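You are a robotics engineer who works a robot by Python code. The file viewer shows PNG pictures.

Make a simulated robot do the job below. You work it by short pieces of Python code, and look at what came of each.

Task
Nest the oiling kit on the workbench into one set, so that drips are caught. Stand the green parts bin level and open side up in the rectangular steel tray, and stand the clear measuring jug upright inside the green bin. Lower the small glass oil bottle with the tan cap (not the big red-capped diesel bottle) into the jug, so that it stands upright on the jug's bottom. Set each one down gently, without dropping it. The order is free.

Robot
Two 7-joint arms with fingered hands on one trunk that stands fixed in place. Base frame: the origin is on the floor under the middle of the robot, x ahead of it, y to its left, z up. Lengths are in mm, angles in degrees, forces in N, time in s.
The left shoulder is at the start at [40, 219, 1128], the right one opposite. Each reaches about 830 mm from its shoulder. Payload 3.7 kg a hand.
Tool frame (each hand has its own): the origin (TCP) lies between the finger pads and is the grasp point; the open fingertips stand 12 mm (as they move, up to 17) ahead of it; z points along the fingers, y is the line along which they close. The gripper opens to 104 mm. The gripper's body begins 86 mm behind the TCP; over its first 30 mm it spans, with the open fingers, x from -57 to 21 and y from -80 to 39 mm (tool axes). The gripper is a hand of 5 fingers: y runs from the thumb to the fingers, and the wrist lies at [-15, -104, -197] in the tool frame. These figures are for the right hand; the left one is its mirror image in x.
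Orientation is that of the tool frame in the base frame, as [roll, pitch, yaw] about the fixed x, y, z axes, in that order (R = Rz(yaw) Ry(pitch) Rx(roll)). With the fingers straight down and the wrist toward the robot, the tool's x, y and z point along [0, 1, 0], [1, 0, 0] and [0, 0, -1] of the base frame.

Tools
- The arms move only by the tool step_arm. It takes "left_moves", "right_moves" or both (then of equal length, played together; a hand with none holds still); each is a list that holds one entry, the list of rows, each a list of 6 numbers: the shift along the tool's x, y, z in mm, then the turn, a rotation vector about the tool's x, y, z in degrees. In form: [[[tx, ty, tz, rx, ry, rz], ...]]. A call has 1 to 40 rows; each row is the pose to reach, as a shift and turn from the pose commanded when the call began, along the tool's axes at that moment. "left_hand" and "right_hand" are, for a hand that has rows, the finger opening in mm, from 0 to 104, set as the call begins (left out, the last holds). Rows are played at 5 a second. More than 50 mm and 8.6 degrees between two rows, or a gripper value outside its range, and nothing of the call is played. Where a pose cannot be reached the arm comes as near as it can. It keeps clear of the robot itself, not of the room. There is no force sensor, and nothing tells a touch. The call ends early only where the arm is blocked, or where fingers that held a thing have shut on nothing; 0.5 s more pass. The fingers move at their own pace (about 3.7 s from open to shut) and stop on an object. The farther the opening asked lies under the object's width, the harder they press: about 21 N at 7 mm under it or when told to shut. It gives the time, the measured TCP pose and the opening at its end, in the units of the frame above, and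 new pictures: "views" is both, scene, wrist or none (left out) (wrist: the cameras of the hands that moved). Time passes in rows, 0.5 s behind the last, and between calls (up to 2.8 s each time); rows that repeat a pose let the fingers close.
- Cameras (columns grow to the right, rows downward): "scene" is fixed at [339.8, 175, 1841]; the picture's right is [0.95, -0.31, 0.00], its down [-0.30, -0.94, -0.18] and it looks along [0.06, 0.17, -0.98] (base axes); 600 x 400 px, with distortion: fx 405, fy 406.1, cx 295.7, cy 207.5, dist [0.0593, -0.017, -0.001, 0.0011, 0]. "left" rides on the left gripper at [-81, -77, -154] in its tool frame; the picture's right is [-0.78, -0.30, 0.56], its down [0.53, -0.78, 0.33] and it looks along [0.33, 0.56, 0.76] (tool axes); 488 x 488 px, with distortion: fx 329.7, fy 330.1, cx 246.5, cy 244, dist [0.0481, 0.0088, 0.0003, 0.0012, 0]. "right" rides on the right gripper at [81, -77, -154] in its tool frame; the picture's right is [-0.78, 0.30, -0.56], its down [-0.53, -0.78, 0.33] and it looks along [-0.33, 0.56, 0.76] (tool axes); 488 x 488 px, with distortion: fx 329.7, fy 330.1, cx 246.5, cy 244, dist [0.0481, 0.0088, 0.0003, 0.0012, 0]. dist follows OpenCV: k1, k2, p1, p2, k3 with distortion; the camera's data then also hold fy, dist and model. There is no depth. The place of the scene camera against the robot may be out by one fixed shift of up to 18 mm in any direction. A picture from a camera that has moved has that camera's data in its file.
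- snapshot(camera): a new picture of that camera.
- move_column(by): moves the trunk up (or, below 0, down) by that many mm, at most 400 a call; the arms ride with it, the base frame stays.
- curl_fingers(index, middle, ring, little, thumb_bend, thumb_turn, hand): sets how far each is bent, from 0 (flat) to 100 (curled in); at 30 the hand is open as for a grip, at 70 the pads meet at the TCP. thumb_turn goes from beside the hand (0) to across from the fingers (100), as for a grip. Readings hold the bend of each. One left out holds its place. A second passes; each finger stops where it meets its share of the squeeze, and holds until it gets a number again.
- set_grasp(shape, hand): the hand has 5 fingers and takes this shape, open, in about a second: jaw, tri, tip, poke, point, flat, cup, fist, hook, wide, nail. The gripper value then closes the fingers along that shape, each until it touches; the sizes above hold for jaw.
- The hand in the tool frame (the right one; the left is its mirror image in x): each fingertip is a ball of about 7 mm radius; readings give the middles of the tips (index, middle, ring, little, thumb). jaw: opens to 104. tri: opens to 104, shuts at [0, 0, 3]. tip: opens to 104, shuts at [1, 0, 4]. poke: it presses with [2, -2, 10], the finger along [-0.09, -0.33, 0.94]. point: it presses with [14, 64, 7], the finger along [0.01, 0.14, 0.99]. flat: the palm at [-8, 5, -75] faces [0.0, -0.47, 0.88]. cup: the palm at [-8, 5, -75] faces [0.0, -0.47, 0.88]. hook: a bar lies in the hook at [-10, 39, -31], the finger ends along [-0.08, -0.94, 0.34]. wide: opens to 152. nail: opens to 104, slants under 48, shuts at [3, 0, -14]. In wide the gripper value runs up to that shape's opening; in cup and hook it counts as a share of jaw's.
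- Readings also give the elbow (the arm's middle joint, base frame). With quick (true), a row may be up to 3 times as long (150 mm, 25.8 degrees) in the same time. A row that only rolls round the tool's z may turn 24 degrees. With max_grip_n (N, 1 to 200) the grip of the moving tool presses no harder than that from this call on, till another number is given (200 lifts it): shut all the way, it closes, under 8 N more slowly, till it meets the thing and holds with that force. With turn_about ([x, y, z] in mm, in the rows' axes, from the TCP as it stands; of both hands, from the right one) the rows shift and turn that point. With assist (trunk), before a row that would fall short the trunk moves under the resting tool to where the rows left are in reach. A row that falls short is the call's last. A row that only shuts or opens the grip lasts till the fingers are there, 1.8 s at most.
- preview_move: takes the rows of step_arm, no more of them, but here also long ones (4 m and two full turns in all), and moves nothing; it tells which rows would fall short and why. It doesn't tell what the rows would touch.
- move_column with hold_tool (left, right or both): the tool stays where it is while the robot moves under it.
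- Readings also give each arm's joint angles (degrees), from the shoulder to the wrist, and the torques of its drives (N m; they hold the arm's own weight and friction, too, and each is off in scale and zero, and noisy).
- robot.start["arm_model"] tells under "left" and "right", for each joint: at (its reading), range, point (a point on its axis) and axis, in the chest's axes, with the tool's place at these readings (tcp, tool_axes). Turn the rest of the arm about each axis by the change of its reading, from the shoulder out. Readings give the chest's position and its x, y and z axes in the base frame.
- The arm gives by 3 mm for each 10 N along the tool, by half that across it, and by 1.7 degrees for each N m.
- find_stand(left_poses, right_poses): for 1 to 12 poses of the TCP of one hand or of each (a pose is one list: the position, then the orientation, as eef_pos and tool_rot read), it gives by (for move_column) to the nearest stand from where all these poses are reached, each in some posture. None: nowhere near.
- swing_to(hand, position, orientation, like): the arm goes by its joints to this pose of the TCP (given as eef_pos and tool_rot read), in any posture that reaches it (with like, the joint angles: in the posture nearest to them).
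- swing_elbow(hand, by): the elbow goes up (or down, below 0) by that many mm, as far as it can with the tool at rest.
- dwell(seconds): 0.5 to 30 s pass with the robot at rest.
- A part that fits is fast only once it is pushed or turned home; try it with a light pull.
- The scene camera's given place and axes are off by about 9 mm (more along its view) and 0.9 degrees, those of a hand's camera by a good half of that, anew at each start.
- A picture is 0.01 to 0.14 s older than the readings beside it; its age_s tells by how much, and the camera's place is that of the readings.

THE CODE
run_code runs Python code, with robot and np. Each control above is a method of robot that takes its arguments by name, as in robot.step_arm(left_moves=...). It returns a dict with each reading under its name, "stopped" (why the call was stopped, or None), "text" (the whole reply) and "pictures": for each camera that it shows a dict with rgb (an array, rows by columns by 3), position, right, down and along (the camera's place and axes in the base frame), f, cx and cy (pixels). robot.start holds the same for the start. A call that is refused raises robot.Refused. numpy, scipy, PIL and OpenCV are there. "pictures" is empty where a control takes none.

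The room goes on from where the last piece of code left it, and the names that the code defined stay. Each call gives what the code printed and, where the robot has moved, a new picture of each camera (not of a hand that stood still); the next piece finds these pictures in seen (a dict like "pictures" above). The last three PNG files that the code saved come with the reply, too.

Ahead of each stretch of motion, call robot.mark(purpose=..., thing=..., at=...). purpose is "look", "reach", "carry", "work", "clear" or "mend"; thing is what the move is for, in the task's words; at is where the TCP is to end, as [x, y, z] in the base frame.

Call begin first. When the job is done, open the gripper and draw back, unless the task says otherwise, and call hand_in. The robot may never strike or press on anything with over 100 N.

Request:
begin()

```text
The code runs in /workdir/runs/start0.
t: 0.0
left_eef_pos: [378.0, 446.0, 1171.1]
left_tool_rot: [180.0, 0.1, 90.0]
left_grip_width: 103.2
left_shape: jaw
left_bend: [30.0, 30.0, 30.0, 30.0, 30.0, 97.0]
left_fingertips: [[-5.6, 58.0, 2.9], [11.4, 58.7, 4.2], [28.1, 60.2, 0.0], [42.9, 57.4, -19.3], [0.3, -59.3, 1.6]]
left_joint angles: [14.5, 102.2, 23.0, 103.0, 100.9, -87.5, 17.5]
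left_joint torques: [5.3, 12.76, 4.68, -2.1, -0.09, 0.69, 0.05]
left_elbow: [38.5, 526.0, 1203.2]
right_eef_pos: [356.1, 55.1, 1168.4]
right_tool_rot: [-180.0, 0.1, 90.0]
right_grip_width: 103.8
right_shape: jaw
right_bend: [30.0, 30.0, 30.0, 30.0, 30.0, 97.0]
right_fingertips: [[5.8, 58.0, 3.1], [-11.0, 58.9, 3.8], [-28.3, 59.1, -0.3], [-43.0, 56.4, -19.8], [-0.5, -58.1, 1.6]]
right_joint angles: [139.6, 10.3, -91.2, 103.7, -77.7, 88.0, -86.9]
right_joint torques: [14.07, 3.61, 6.41, -4.93, -1.02, 0.02, 0.06]
right_elbow: [243.1, -259.0, 1367.8]
trunk travel left (down, up): [-366.0, 106.0]
chest position: [0.7, 2.4, 1127.4]
chest axes: [[1.0, -0.0002, -0.0006], [0.0002, 1.0, -0.0022], [0.0006, 0.0022, 1.0]]
at 0 s; pictures: scene, right, left
```

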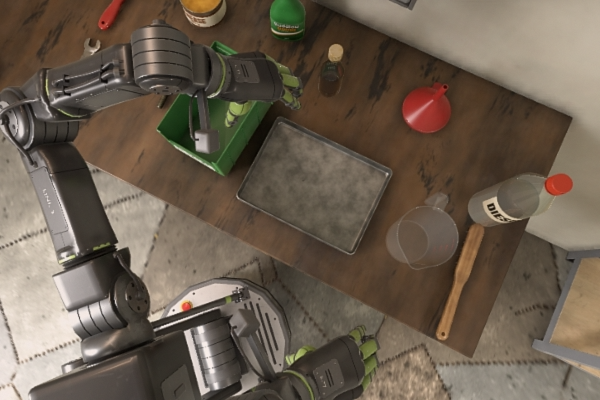

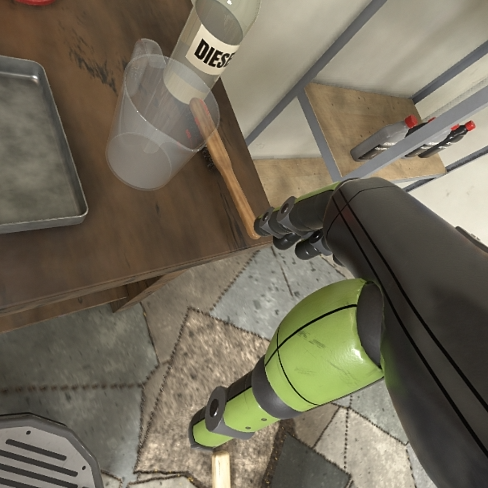

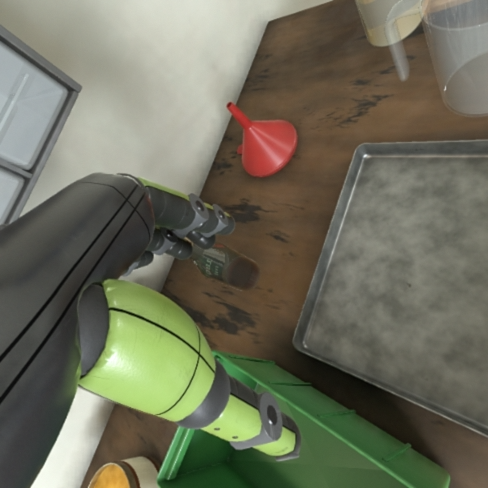

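```python
import numpy as np, cv2, json
from PIL import Image
S=robot.start
print(S.keys())
for k,v in S['pictures'].items():
    print(k,{a:(b if a!='rgb' else b.shape) for a,b in v.items()})
print(json.dumps(S['arm_model'],default=lambda o:np.array(o).tolist()))
for k in ['scene','left','right']:
    im=Image.fromarray(S['pictures'][k]['rgb'])
    im.resize((im.width*3,im.height*3),Image.LANCZOS).save(k+'0.png')
```

```text
dict_keys(['stopped', 'text', 't', 'left_eef_pos', 'left_tool_rot', 'left_grip_width', 'left_shape', 'left_bend', 'left_fingertips', 'left_joint angles', 'left_joint torques', 'left_elbow', 'right_eef_pos', 'right_tool_rot', 'right_grip_width', 'right_shape', 'right_bend', 'right_fingertips', 'right_joint angles', 'right_joint torques', 'right_elbow', 'trunk travel left (down, up)', 'chest position', 'chest axes', 'pictures', 'arm_model'])
scene {'position': array([ 339.8,  175. , 1841. ]), 'right': array([ 0.9515, -0.3077,  0.    ]), 'down': array([-0.3027, -0.936 , -0.1794]), 'along': array([ 0.0552,  0.1707, -0.9838]), 'f': 405.0, 'cx': 295.7, 'cy': 207.5, 'fy': 406.1, 'dist': array([ 0.0593, -0.017 , -0.001 ,  0.0011,  0.    ]), 'model': 'radial', 'age_s': 0.091, 'rgb': (400, 600, 3)}
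right {'position': array([ 279.7,  136.6, 1323. ]), 'right': array([ 0.2984, -0.7743,  0.5581]), 'down': array([-0.7764, -0.537 , -0.3299]), 'along': array([ 0.5552, -0.3349, -0.7614]), 'f': 329.7, 'cx': 246.5, 'cy': 244.0, 'fy': 330.1, 'dist': array([0.0481, 0.0088, 0.0003, 0.0012, 0.    ]), 'model': 'radial', 'age_s': 0.097, 'rgb': (488, 488, 3)}
left {'position': array([ 301. ,  367. , 1325.7]), 'right': array([-0.2963, -0.7769, -0.5556]), 'down': array([-0.7767,  0.5346, -0.3332]), 'along': array([ 0.5558,  0.3327, -0.7618]), 'f': 329.7, 'cx': 246.5, 'cy': 244.0, 'fy': 330.1, 'dist': array([0.0481, 0.0088, 0.0003, 0.0012, 0.    ]), 'model': 'radial', 'age_s': 0.106, 'rgb': (488, 488, 3)}
{"left": {"at": [14.52, 102.18, 22.98, 103.05, 100.91, -87.51, 17.52], "range": [[-66.0, 170.0], [-23.0, 147.0], [-147.0, 147.0], [2.0, 144.0], [-164.0, 164.0], [-115.0, 115.0], [-172.0, 172.0]], "point": [[39.3, 148.1, 0.9], [39.3, 216.6, 1.1], [34.2, 309.6, 20.7], [38.4, 524.9, 78.6], [114.6, 515.2, 135.8], [271.3, 455.1, 243.0], [304.4, 455.2, 199.1]], "axis": [[0.0, -1.0, -0.0022], [0.9679, -0.0006, 0.2513], [0.053, -0.977, -0.2064], [0.604, 0.1959, -0.7725], [-0.7866, 0.3021, -0.5385], [-0.2399, -0.9531, -0.1843], [-0.6025, -0.0027, 0.7981]], "slides": [false, false, false, false, false, false, false], "tcp": [375.9, 440.7, 45.8], "tool_axes": [[-0.0003, 1.0, 0.0031], [1.0, 0.0003, 0.0009], [0.0009, 0.0031, -1.0]]}, "right": {"at": [139.59, 10.28, -91.25, 103.66, -77.72, 88.03, -86.91], "range": [[-66.0, 170.0], [-23.0, 147.0], [-147.0, 147.0], [2.0, 144.0], [-164.0, 164.0], [-115.0, 115.0], [-172.0, 172.0]], "point": [[39.3, -153.1, 0.3], [39.3, -221.6, 0.1], [99.9, -238.8, 71.4], [244.1, -259.1, 240.3], [255.0, -164.4, 250.1], [250.6, 34.3, 238.9], [283.8, 34.4, 195.0]], "axis":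 [[0.0, -1.0, -0.0022], [0.7619, 0.0014, -0.6477], [0.6373, -0.1801, 0.7492], [-0.7592, 0.02, 0.6506], [-0.0221, 0.9982, -0.0564], [-0.7971, -0.0517, -0.6016], [0.6023, 0.0026, -0.7982]], "slides": [false, false, false, false, false, false, false], "tcp": [355.2, 50.0, 41.8], "tool_axes": [[0.0002, 1.0, 0.0034], [1.0, -0.0002, 0.0006], [0.0006, 0.0034, -1.0]]}}
at 0 s; pictures: scene0.png, left0.png, right0.png
```

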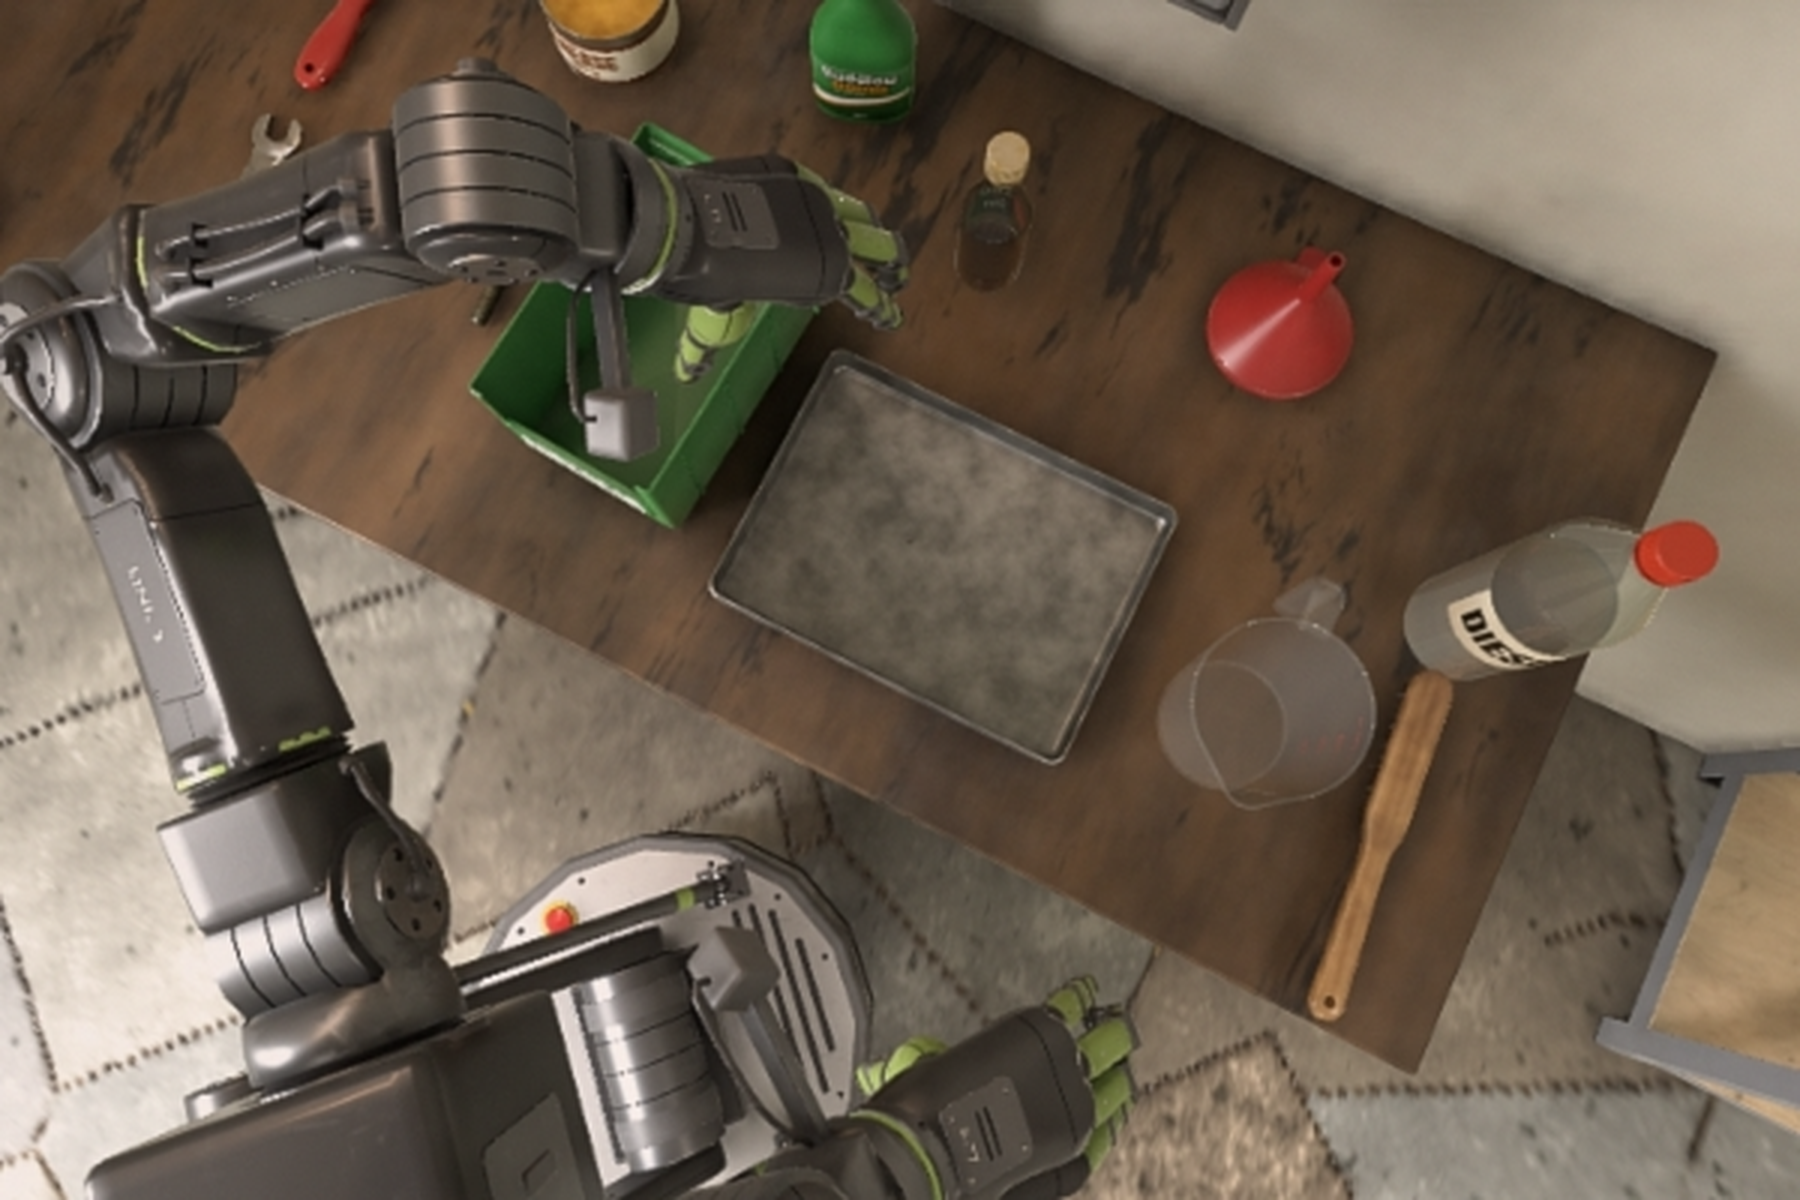

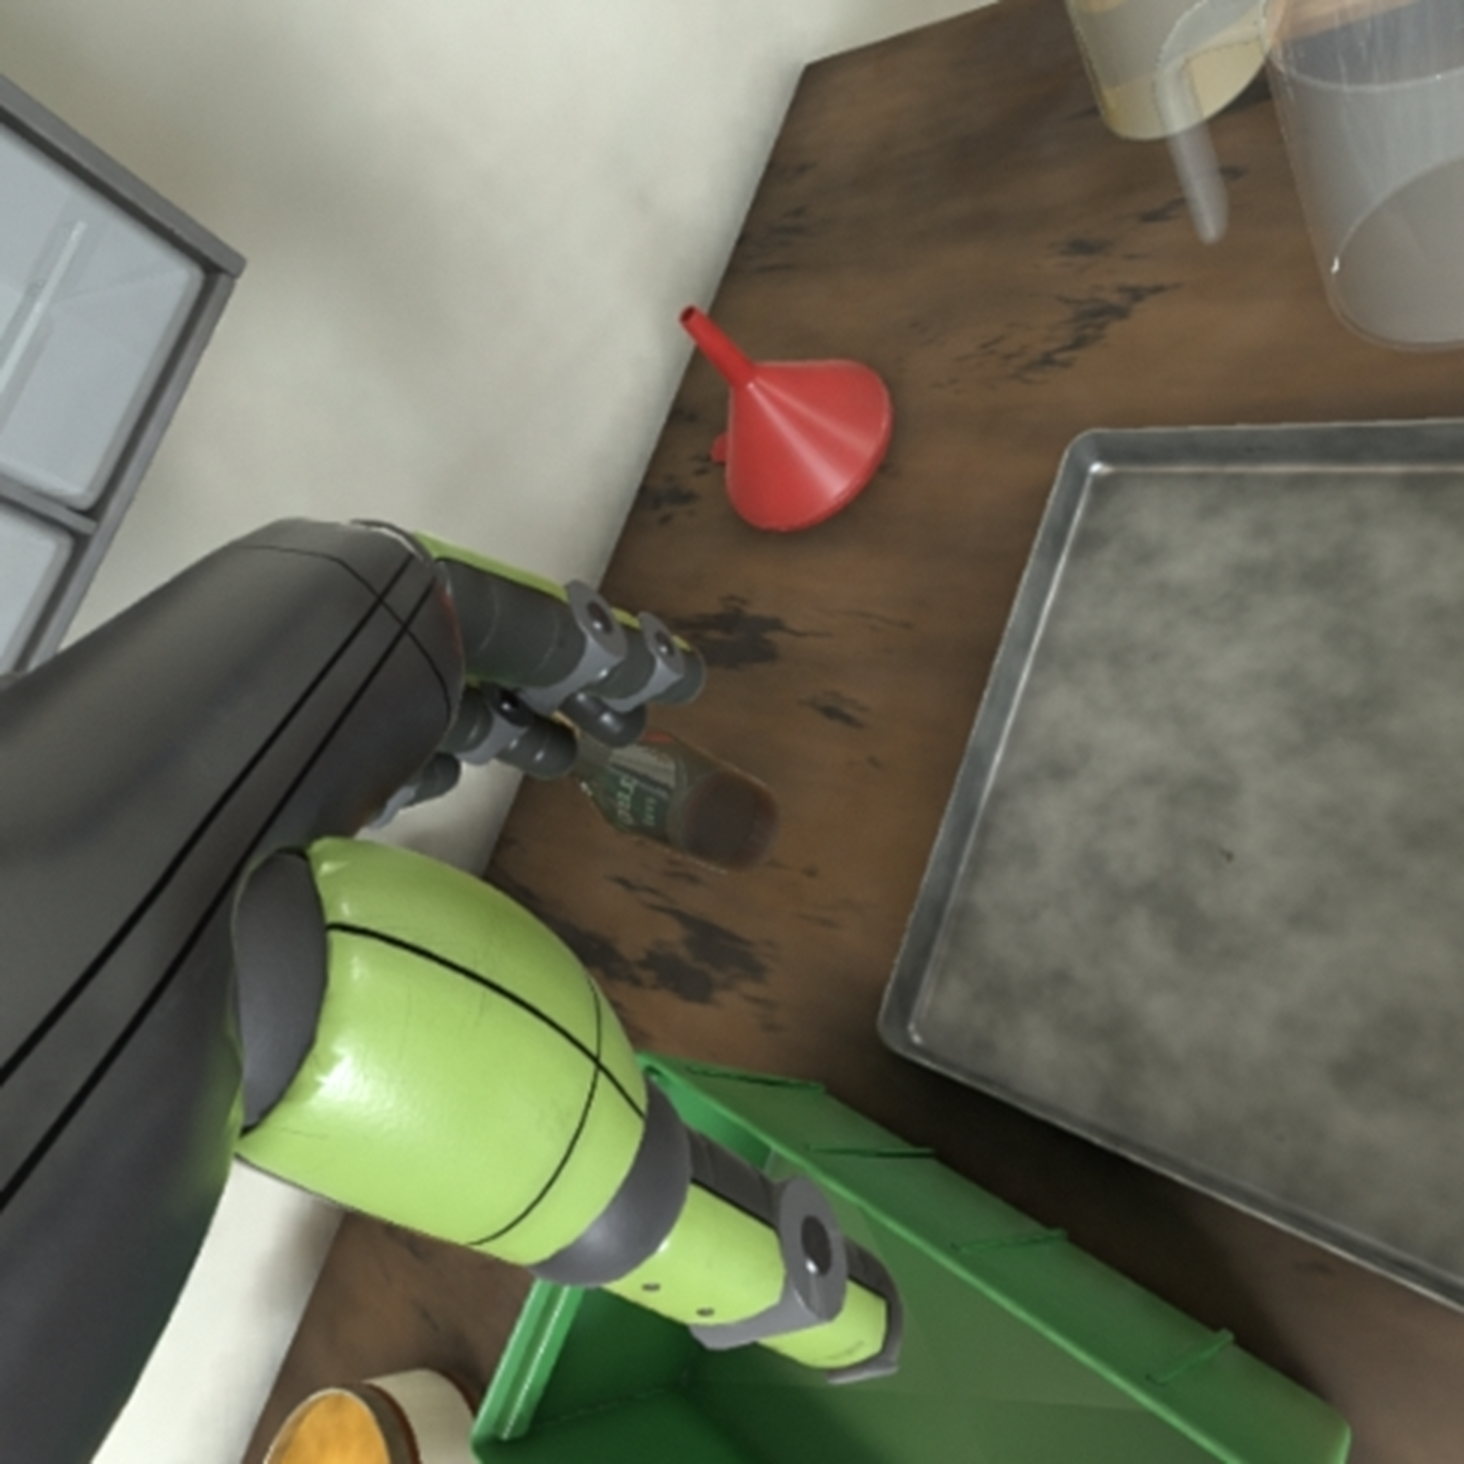

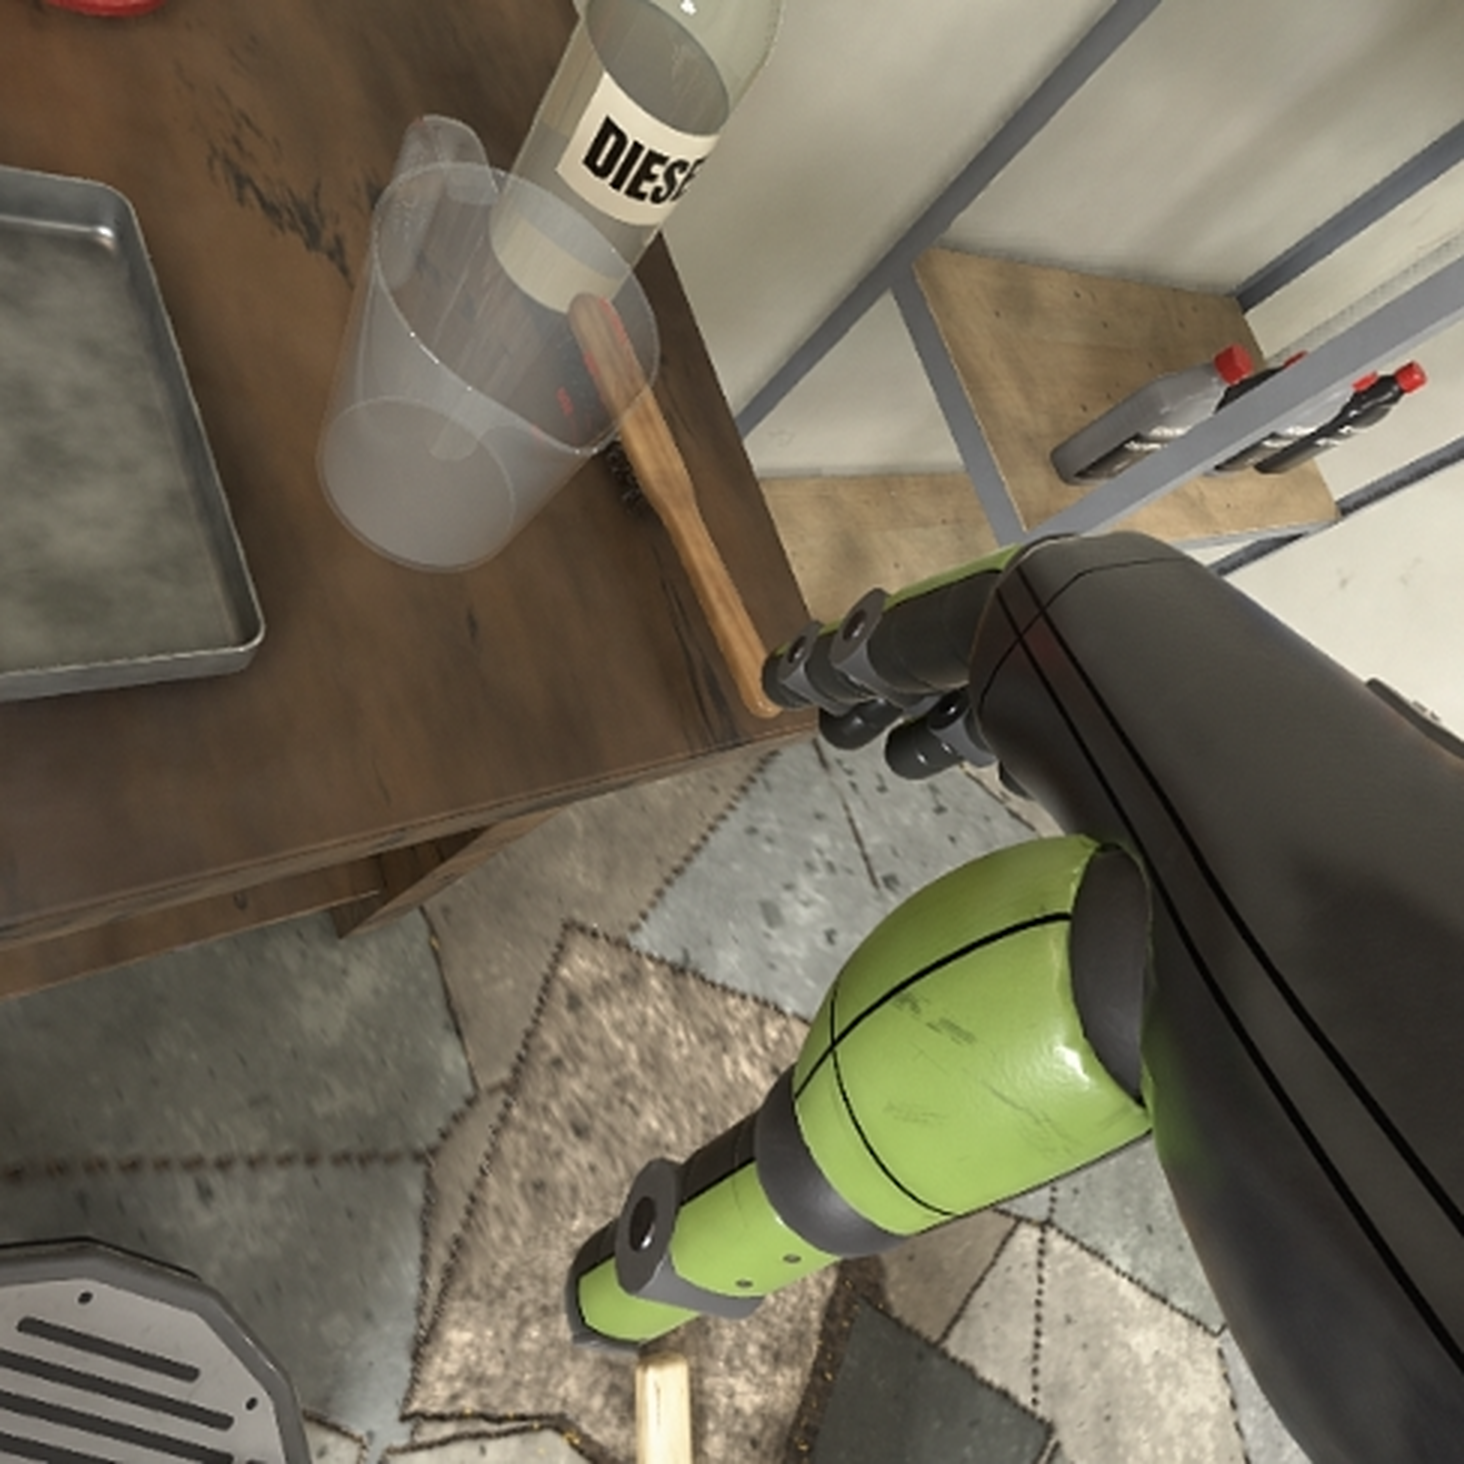

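```python
from scipy.spatial.transform import Rotation as Rot
from scipy.optimize import least_squares
def Kof(c): return np.array([[c['f'],0,c['cx']],[0,c.get('fy',c['f']),c['cy']],[0,0,1.]])
def Rof(c): return np.array([c['right'],c['down'],c['along']],float).T
def ray(c,uv,s=1):
    uv=(np.array(uv,float)+0.5)/s-0.5
    p=cv2.undistortPoints(uv.reshape(1,1,2),Kof(c),np.array(c['dist'])).ravel()
    d=Rof(c)@np.array([p[0],p[1],1]); return np.array(c['position'],float),d/np.linalg.norm(d)
def proj(c,P):
    P=np.atleast_2d(np.array(P,float)); q=(P-c['position'])@Rof(c)
    uv,_=cv2.projectPoints(q.reshape(-1,1,3),np.zeros(3),np.zeros(3),Kof(c),np.array(c['dist'])); return uv.reshape(-1,2)
def onz(c,uv,z,s=1):
    o,d=ray(c,uv,s); return o+d*(z-o[2])/d[2]
def tri(*rays):
    A=np.zeros((3,3));b=np.zeros(3)
    for o,d in rays:
        M=np.eye(3)-np.outer(d,d);A+=M;b+=M@o
    p=np.linalg.solve(A,b)
    return p,[round(float(np.linalg.norm(np.cross(p-o,d))),1) for o,d in rays]
def crop(c,box,s,name,gain=1.0,pts=None):
    im=Image.fromarray(np.clip(c['rgb']*gain,0,255).astype(np.uint8)).crop(box); im=im.resize((im.width*s,im.height*s),Image.BICUBIC)
    a=np.array(im)
    if pts is not None:
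        for P in pts:
            for u in proj(c,P):
                q=(u-np.array(box[:2])+0.5)*s-0.5
                if abs(q).max()<1e4: cv2.circle(a,(int(round(q[0])),int(round(q[1]))),2,(255,0,255),-1)
    Image.fromarray(a).save(name)
np.set_printoptions(precision=1,suppress=True)
P0=S['pictures'];sc,L,R=P0['scene'],P0['left'],P0['right']
print('table far corner',tri(ray(sc,(1716,353),3),ray(L,(806,66),3)))
print('table near corner',tri(ray(sc,(1418,1073),3),ray(R,(835,700),3)))
print('tray far right corner',tri(ray(sc,(1175,513),3),ray(L,(1078,434),3),ray(R,(122,190),3)))
print('tray far right corner LR',tri(ray(L,(1078,434),3),ray(R,(122,190),3)))
print('tray far left',tri(ray(sc,(835,351),3),ray(L,(882,1040),3)))
print('tray near right',tri(ray(sc,(1057,763),3),ray(R,(262,642),3)))
print('funnel tip',tri(ray(sc,(1337,261),3),ray(L,(690,316),3)))
print('spot tray',tri(ray(sc,(912,540),3),ray(L,(1228,855),3)))
print('spot table',tri(ray(sc,(1050,342),3),ray(L,(836,710),3)))
crop(sc,(140,20,320,190),8,'a.png',1.4)
crop(sc,(370,170,500,290),10,'b.png',1.4)
crop(sc,(300,30,370,110),14,'c.png',1.8)
```

```text
table far corner (array([1075.7,  328.4,  905.8]), [14.0, 14.0])
table near corner (array([ 657.1, -100.6,  893.1]), [4.1, 4.1])
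tray far right corner (array([631.5, 332.4, 915.3]), [17.3, 8.4, 9.9])
tray far right corner LR (array([633.1, 323.9, 911.5]), [2.5, 2.5])
tray far left (array([417.4, 541.2, 931.1]), [11.4, 11.4])
tray near right (array([486.1, 184. , 891.7]), [11.0, 11.0])
funnel tip (array([ 768.2,  455.7, 1020.9]), [12.1, 12.1])
spot tray (array([420.7, 379.9, 944.5]), [8.7, 8.7])
spot table (array([584.5, 503.8, 912. ]), [10.8, 10.8])
at 0 s; pictures: a.png, b.png, c.png
```

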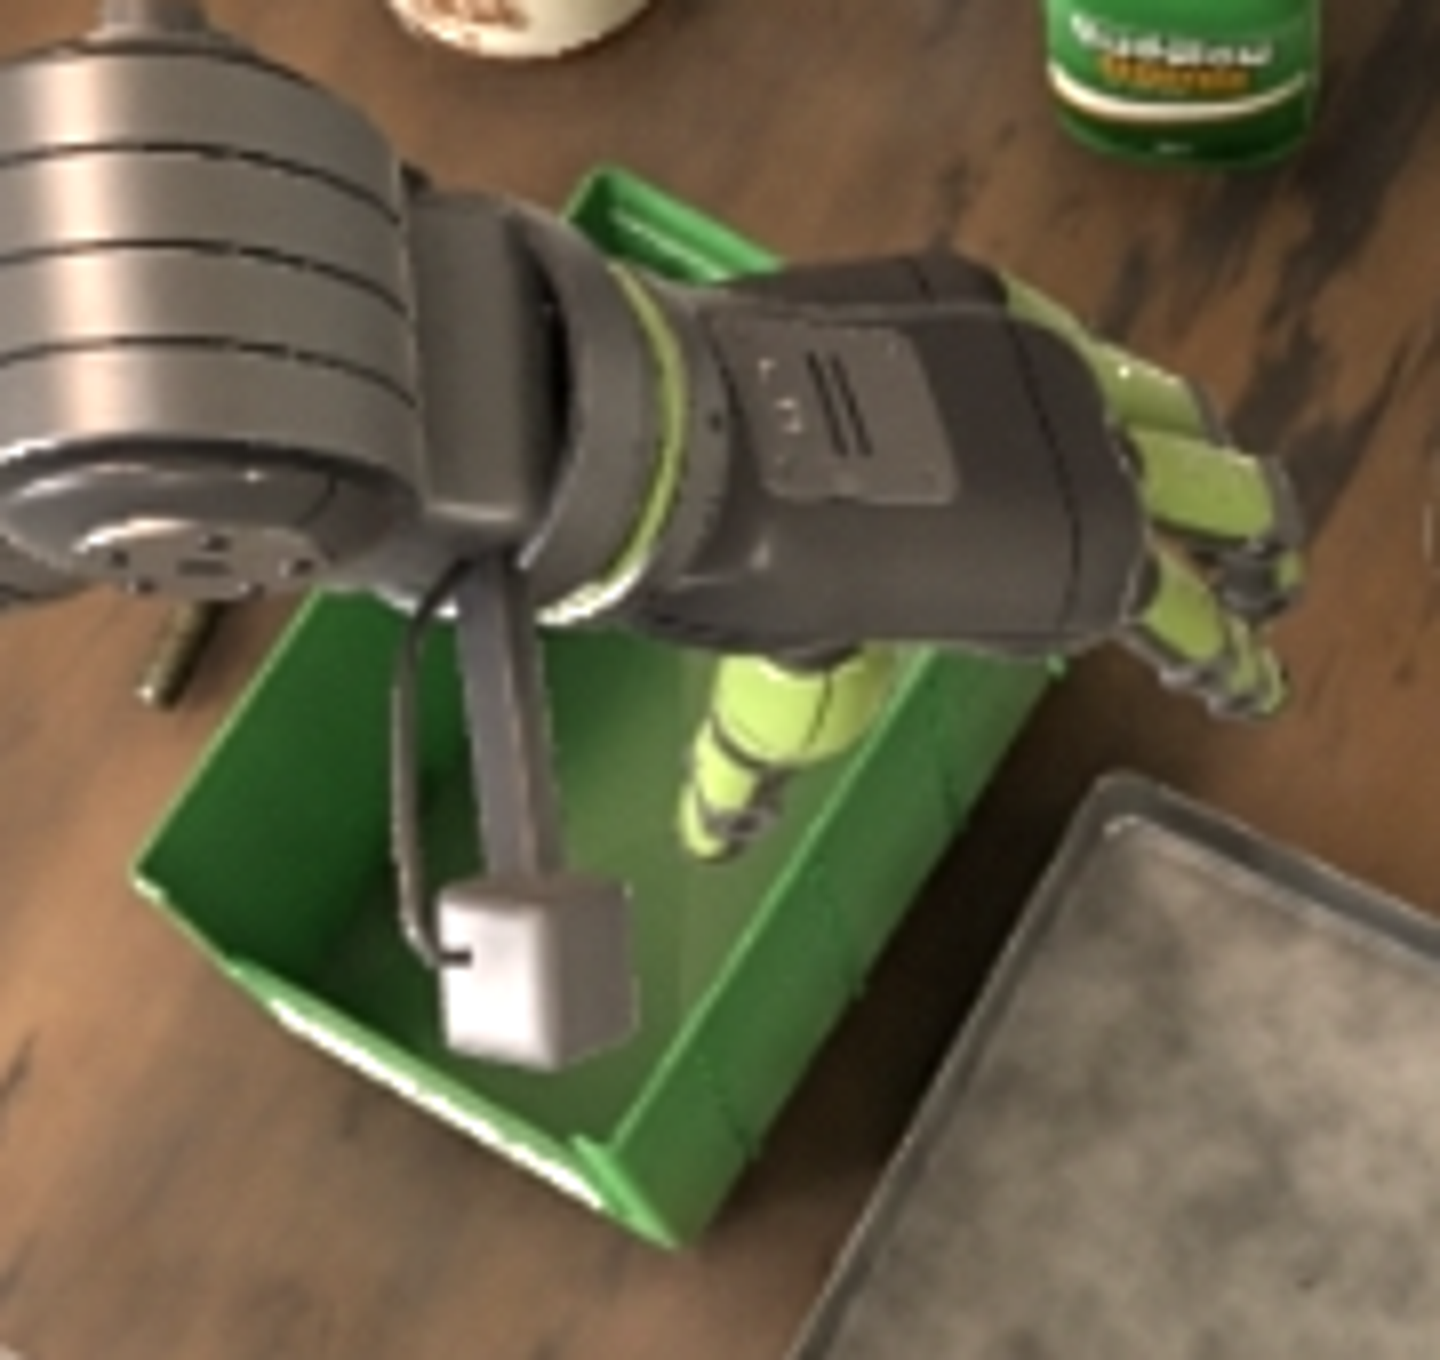

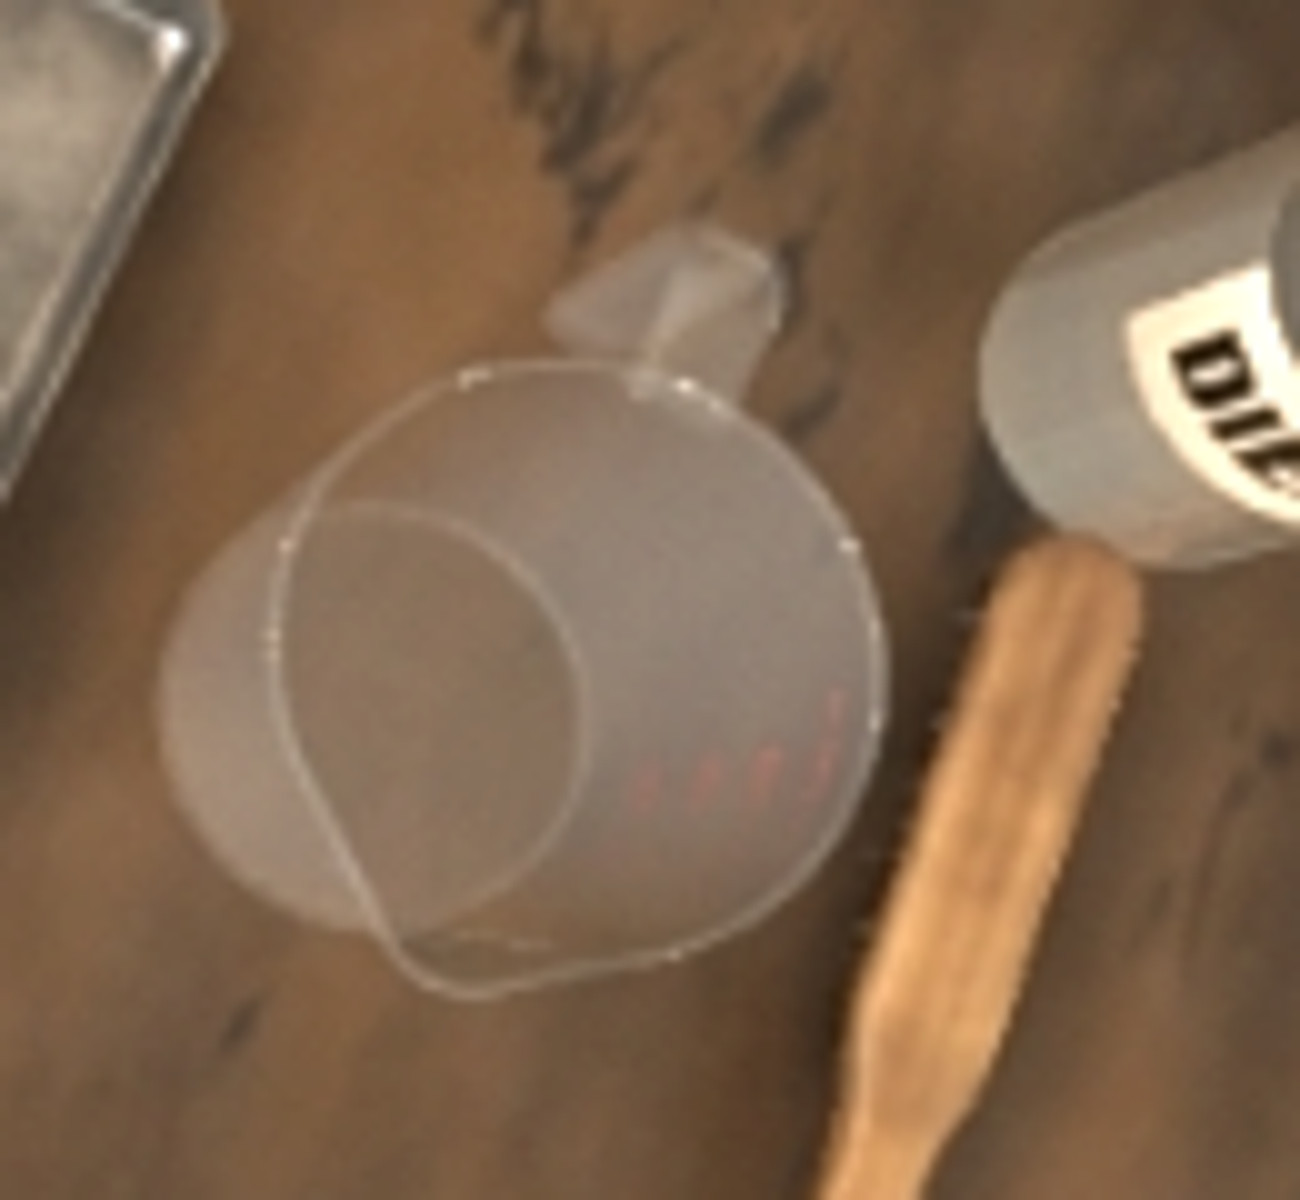

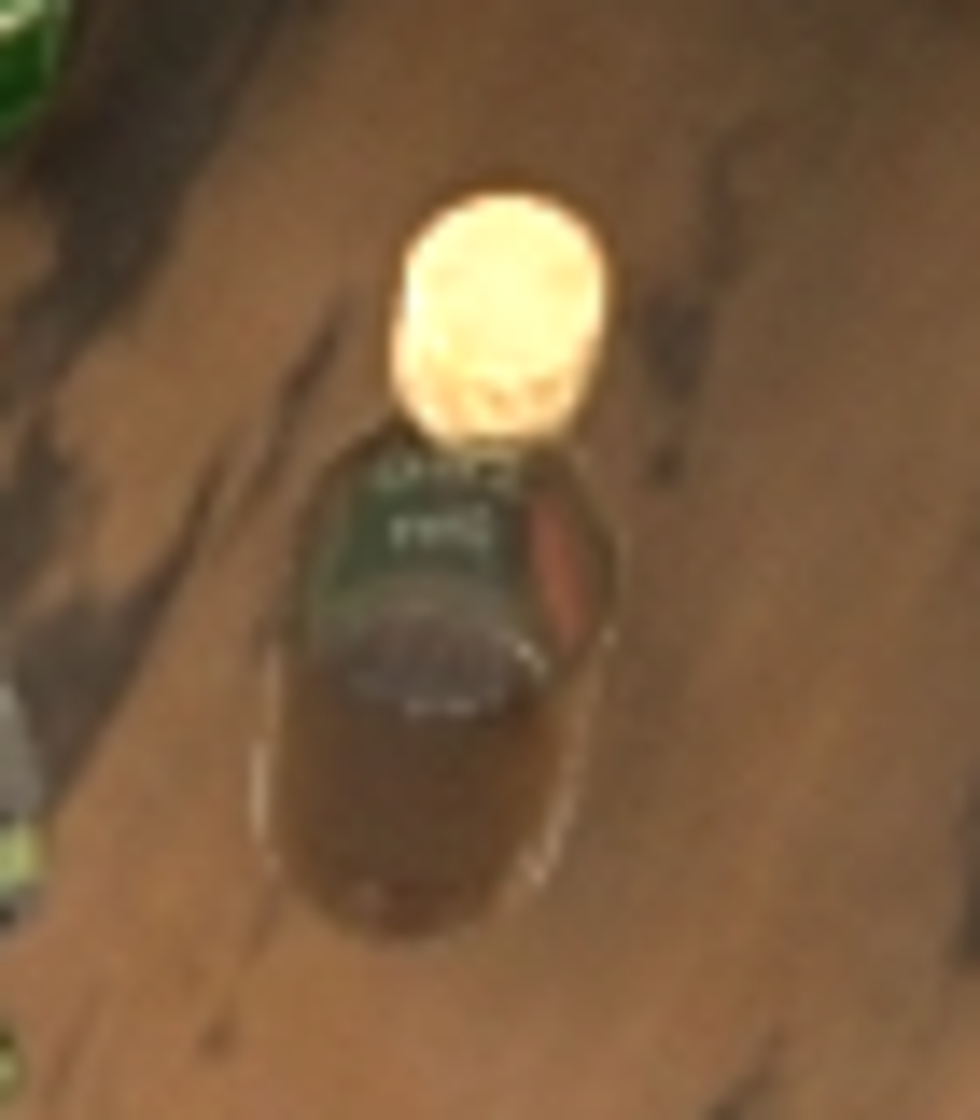

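```python
def avgsnap(cam,n=4):
    cs=[robot.snapshot(camera=cam)['pictures'][cam] for i in range(n)]
    c=dict(cs[-1]); c['rgb']=np.mean([x['rgb'].astype(float) for x in cs],0); return c
sc0,L0,R0=avgsnap('scene'),avgsnap('left'),avgsnap('right')
for c in (sc0,L0,R0): print(c['position'],np.array(c['along'])*1000)
def ortho(c,z,xr=(100,1100),yr=(-150,850),res=1.0):
    xs=np.arange(xr[0],xr[1],res);ys=np.arange(yr[1],yr[0],-res)
    X,Y=np.meshgrid(xs,ys);P=np.stack([X,Y,np.full_like(X,z)],-1).reshape(-1,3)
    q=(P-c['position'])@Rof(c); x=q[:,0]/q[:,2];y=q[:,1]/q[:,2];k1,k2,p1,p2,k3=c['dist'];r2=x*x+y*y
    d=1+k1*r2+k2*r2*r2
    u=(x*d+2*p1*x*y+p2*(r2+2*x*x))*c['f']+c['cx'];v=(y*d+p1*(r2+2*y*y)+2*p2*x*y)*c['fy']+c['cy']
    bad=(q[:,2]<=0)|(r2>1.6);u[bad]=-10
    return cv2.remap(c['rgb'].astype(np.float32),u.reshape(X.shape).astype(np.float32),v.reshape(X.shape).astype(np.float32),cv2.INTER_CUBIC)
for n,c in zip('abc',(sc0,L0,R0)):
    Image.fromarray(np.clip(ortho(c,880)*1.5,0,255).astype(np.uint8)).save(n+'.png')
```

```text
[ 339.8  175.  1841. ] [  55.2  170.7 -983.8]
[ 301.   367.  1325.7] [ 555.8  332.7 -761.8]
[ 279.7  136.6 1323. ] [ 555.2 -334.9 -761.4]
at 0 s; pictures: a.png, b.png, c.png
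```

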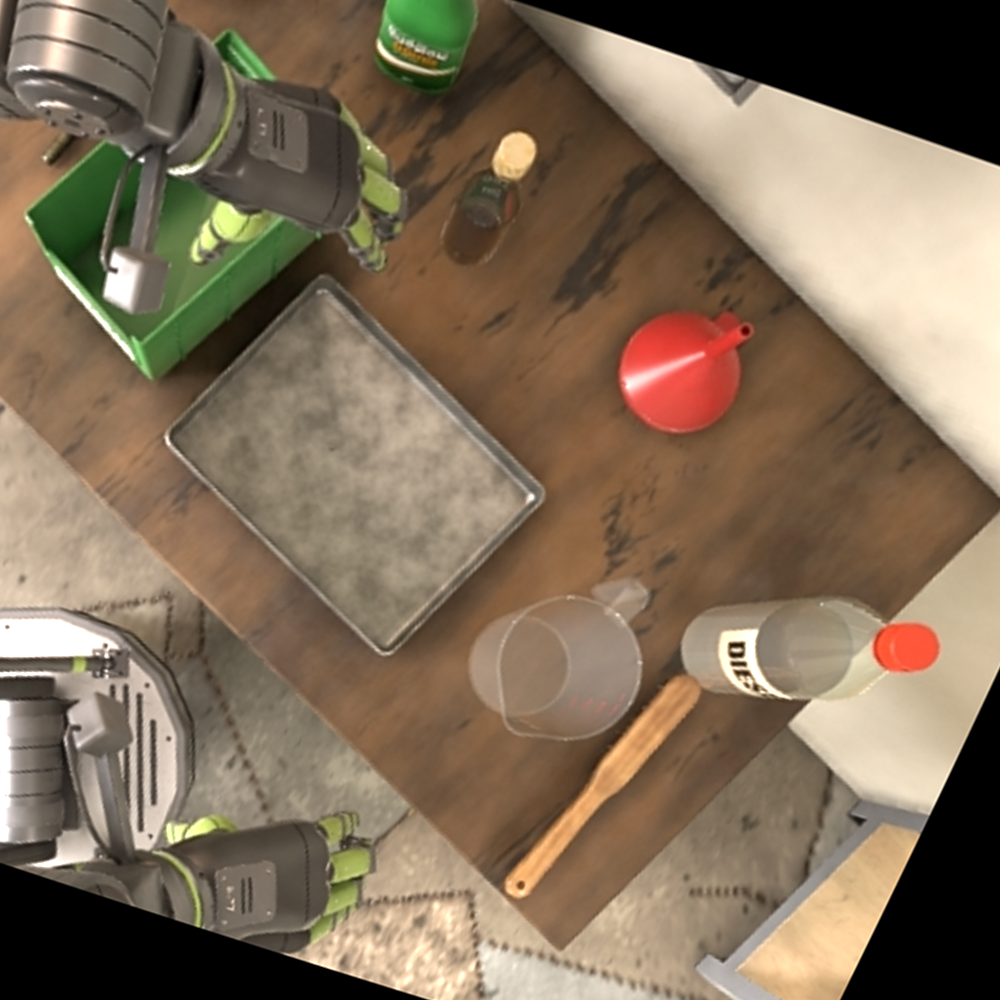

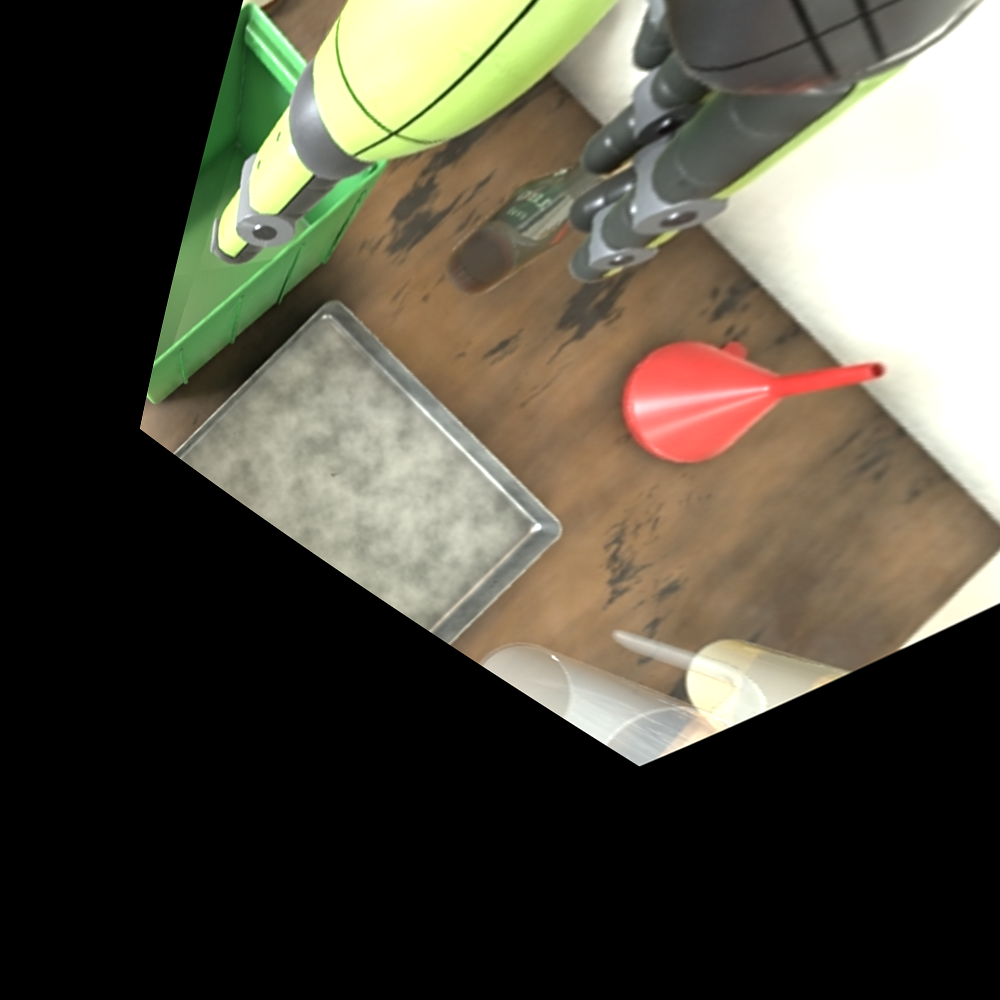

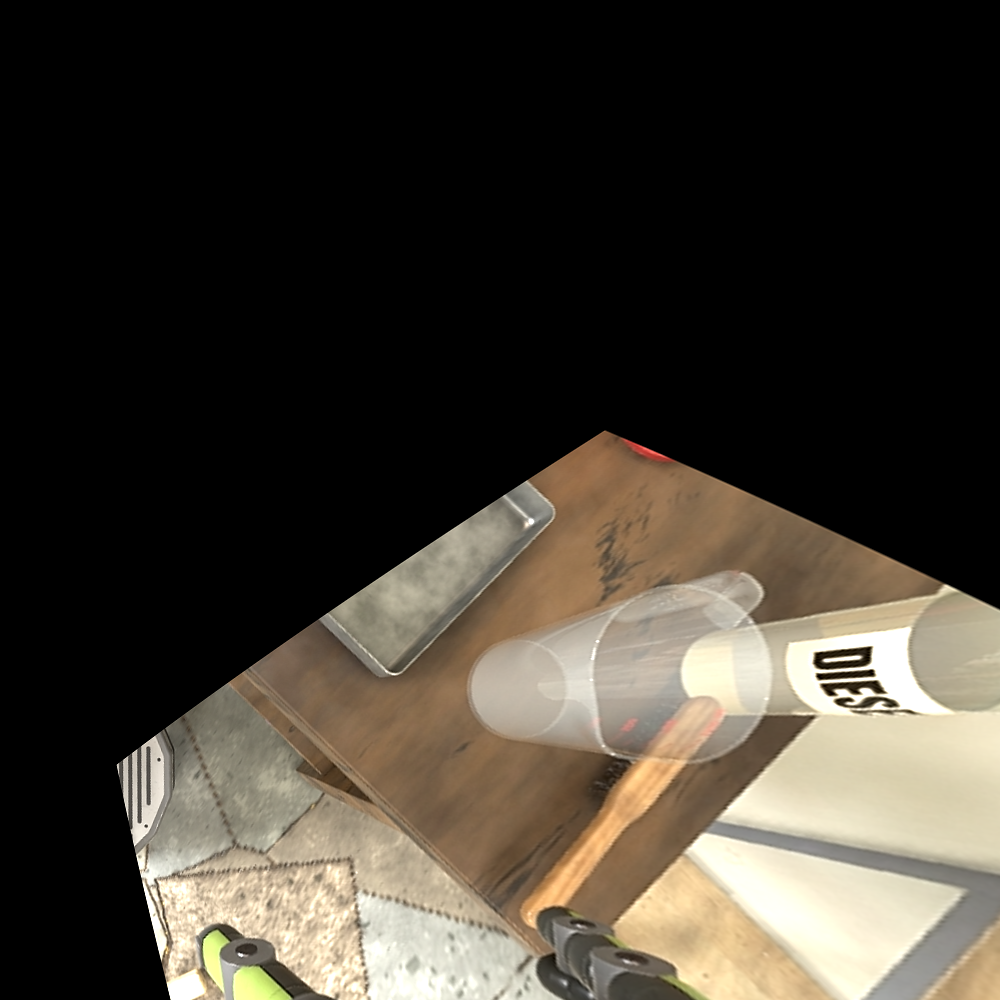

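```python
sc0['name']='scene';L0['name']='left';R0['name']='right'
CAL={'scene':np.zeros(6),'left':np.zeros(6),'right':np.zeros(6)}
def cal(c,C=None):
    C=C or CAL; d=C[c['name']]; Rm=Rof(c); U,_,Vt=np.linalg.svd(Rm);Rm=U@Vt
    o=dict(c); o['position']=np.array(c['position'])+Rm@d[:3]
    Rn=Rm@Rot.from_rotvec(np.radians(d[3:])).as_matrix(); o['right'],o['down'],o['along']=Rn.T
    return o
def hp(o,s1=1.5,s2=10):
    g=np.log(np.clip(o.mean(2),1,None)+5).astype(np.float32); return cv2.GaussianBlur(g,(0,0),s1)-cv2.GaussianBlur(g,(0,0),s2)
def match(A,B,z,pts,plane,half=28,srch=40,res=1.0,xr=(0,1150),yr=(-200,1000),thr=0.7,verbose=True):
    a,b=cal(A),cal(B)
    oa,ob=ortho(a,z,xr,yr,res),ortho(b,z,xr,yr,res);ga,gb=hp(oa),hp(ob)
    out=[]
    for (x,y) in pts:
        i=int((yr[1]-y)/res);j=int((x-xr[0])/res)
        t=ga[i-half:i+half+1,j-half:j+half+1];w=gb[i-half-srch:i+half+srch+1,j-half-srch:j+half+srch+1]
        if w.shape!=(2*(half+srch)+1,)*2: continue
        m=cv2.matchTemplate(w,t,cv2.TM_CCOEFF_NORMED);_,mx,_,(u,v)=cv2.minMaxLoc(m)
        if not(0<u<2*srch and 0<v<2*srch): continue
        du=0.5*(m[v,u-1]-m[v,u+1])/(m[v,u-1]-2*mx+m[v,u+1]);dv=0.5*(m[v-1,u]-m[v+1,u])/(m[v-1,u]-2*mx+m[v+1,u])
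        x0=xr[0]+j*res;y0=yr[1]-i*res
        dx=(u+du-srch)*res;dy=-(v+dv-srch)*res
        if verbose: print(A['name'],B['name'],plane,x,y,'%.2f  %.1f %.1f'%(mx,dx,dy))
        if mx>thr: out.append((A,proj(a,[x0,y0,z])[0],B,proj(b,[x0+dx,y0+dy,z])[0],plane))
    return out
def op(l): return [(100+u,850-v) for u,v in l]
M=[]
M+=match(L0,sc0,880,op([(500,350),(585,325),(415,225),(725,300),(620,560),(655,580),(865,460),(650,510),(540,390),(420,290),(900,490),(780,560)]),'table',half=24)
M+=match(L0,sc0,880,op([(330,390),(270,440),(340,470),(410,480),(400,550),(460,540)]),'tray')
M+=match(R0,sc0,880,op([(615,545),(650,505),(460,750),(420,760),(520,800),(520,860),(760,530)]),'table',half=24)
M+=match(R0,sc0,880,op([(400,610),(440,575)]),'tray',half=20)
M+=match(R0,L0,880,op([(615,545),(650,505),(610,570),(690,500),(760,530)]),'table',half=24)
M+=match(R0,L0,880,op([(440,575),(470,555)]),'tray',half=16)
for n,c in zip('ab',(sc0,R0)):
    Image.fromarray(np.clip(ortho(c,0,(0,1400),(-700,700),1.4)*1.2,0,255).astype(np.uint8)).save(n+'.png')
```

```text
left scene table 600 500 0.99  -3.4 27.3
left scene table 685 525 0.99  -4.1 28.1
left scene table 515 625 0.69  3.4 32.6
left scene table 825 550 0.97  -4.7 30.0
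left scene table 720 290 0.99  -2.9 28.2
left scene table 755 270 0.97  -3.2 29.3
left scene table 965 390 0.97  -6.4 31.4
left scene table 750 340 0.98  -3.1 29.0
left scene table 640 460 0.96  -3.4 27.4
left scene table 520 560 0.94  -3.9 26.0
left scene table 1000 360 0.96  -7.2 31.5
left scene table 880 290 0.96  -4.4 31.3
left scene tray 430 460 0.96  -2.4 25.2
left scene tray 370 410 0.98  -1.6 24.1
left scene tray 440 380 0.98  -1.7 25.2
left scene tray 510 370 0.99  -2.0 26.0
left scene tray 500 300 0.88  -1.3 25.8
left scene tray 560 310 0.95  -2.3 27.0
right scene table 715 305 0.97  5.2 26.1
right scene table 750 345 0.96  6.7 27.8
right scene table 560 100 0.98  0.9 22.8
right scene table 520 90 0.95  1.2 22.7
right scene table 620 50 0.93  0.2 21.9
right scene tray 500 240 0.79  1.7 23.4
right scene tray 540 275 0.52  19.1 -27.4
right left table 715 305 0.97  8.1 -2.1
right left table 750 345 0.96  9.9 -1.1
right left table 710 280 0.94  7.4 -3.0
right left table 790 350 0.34  18.1 38.8
right left tray 540 275 0.63  -12.9 12.4
right left tray 570 295 0.57  4.0 -0.6
at 0 s; pictures: a.png, b.png
```

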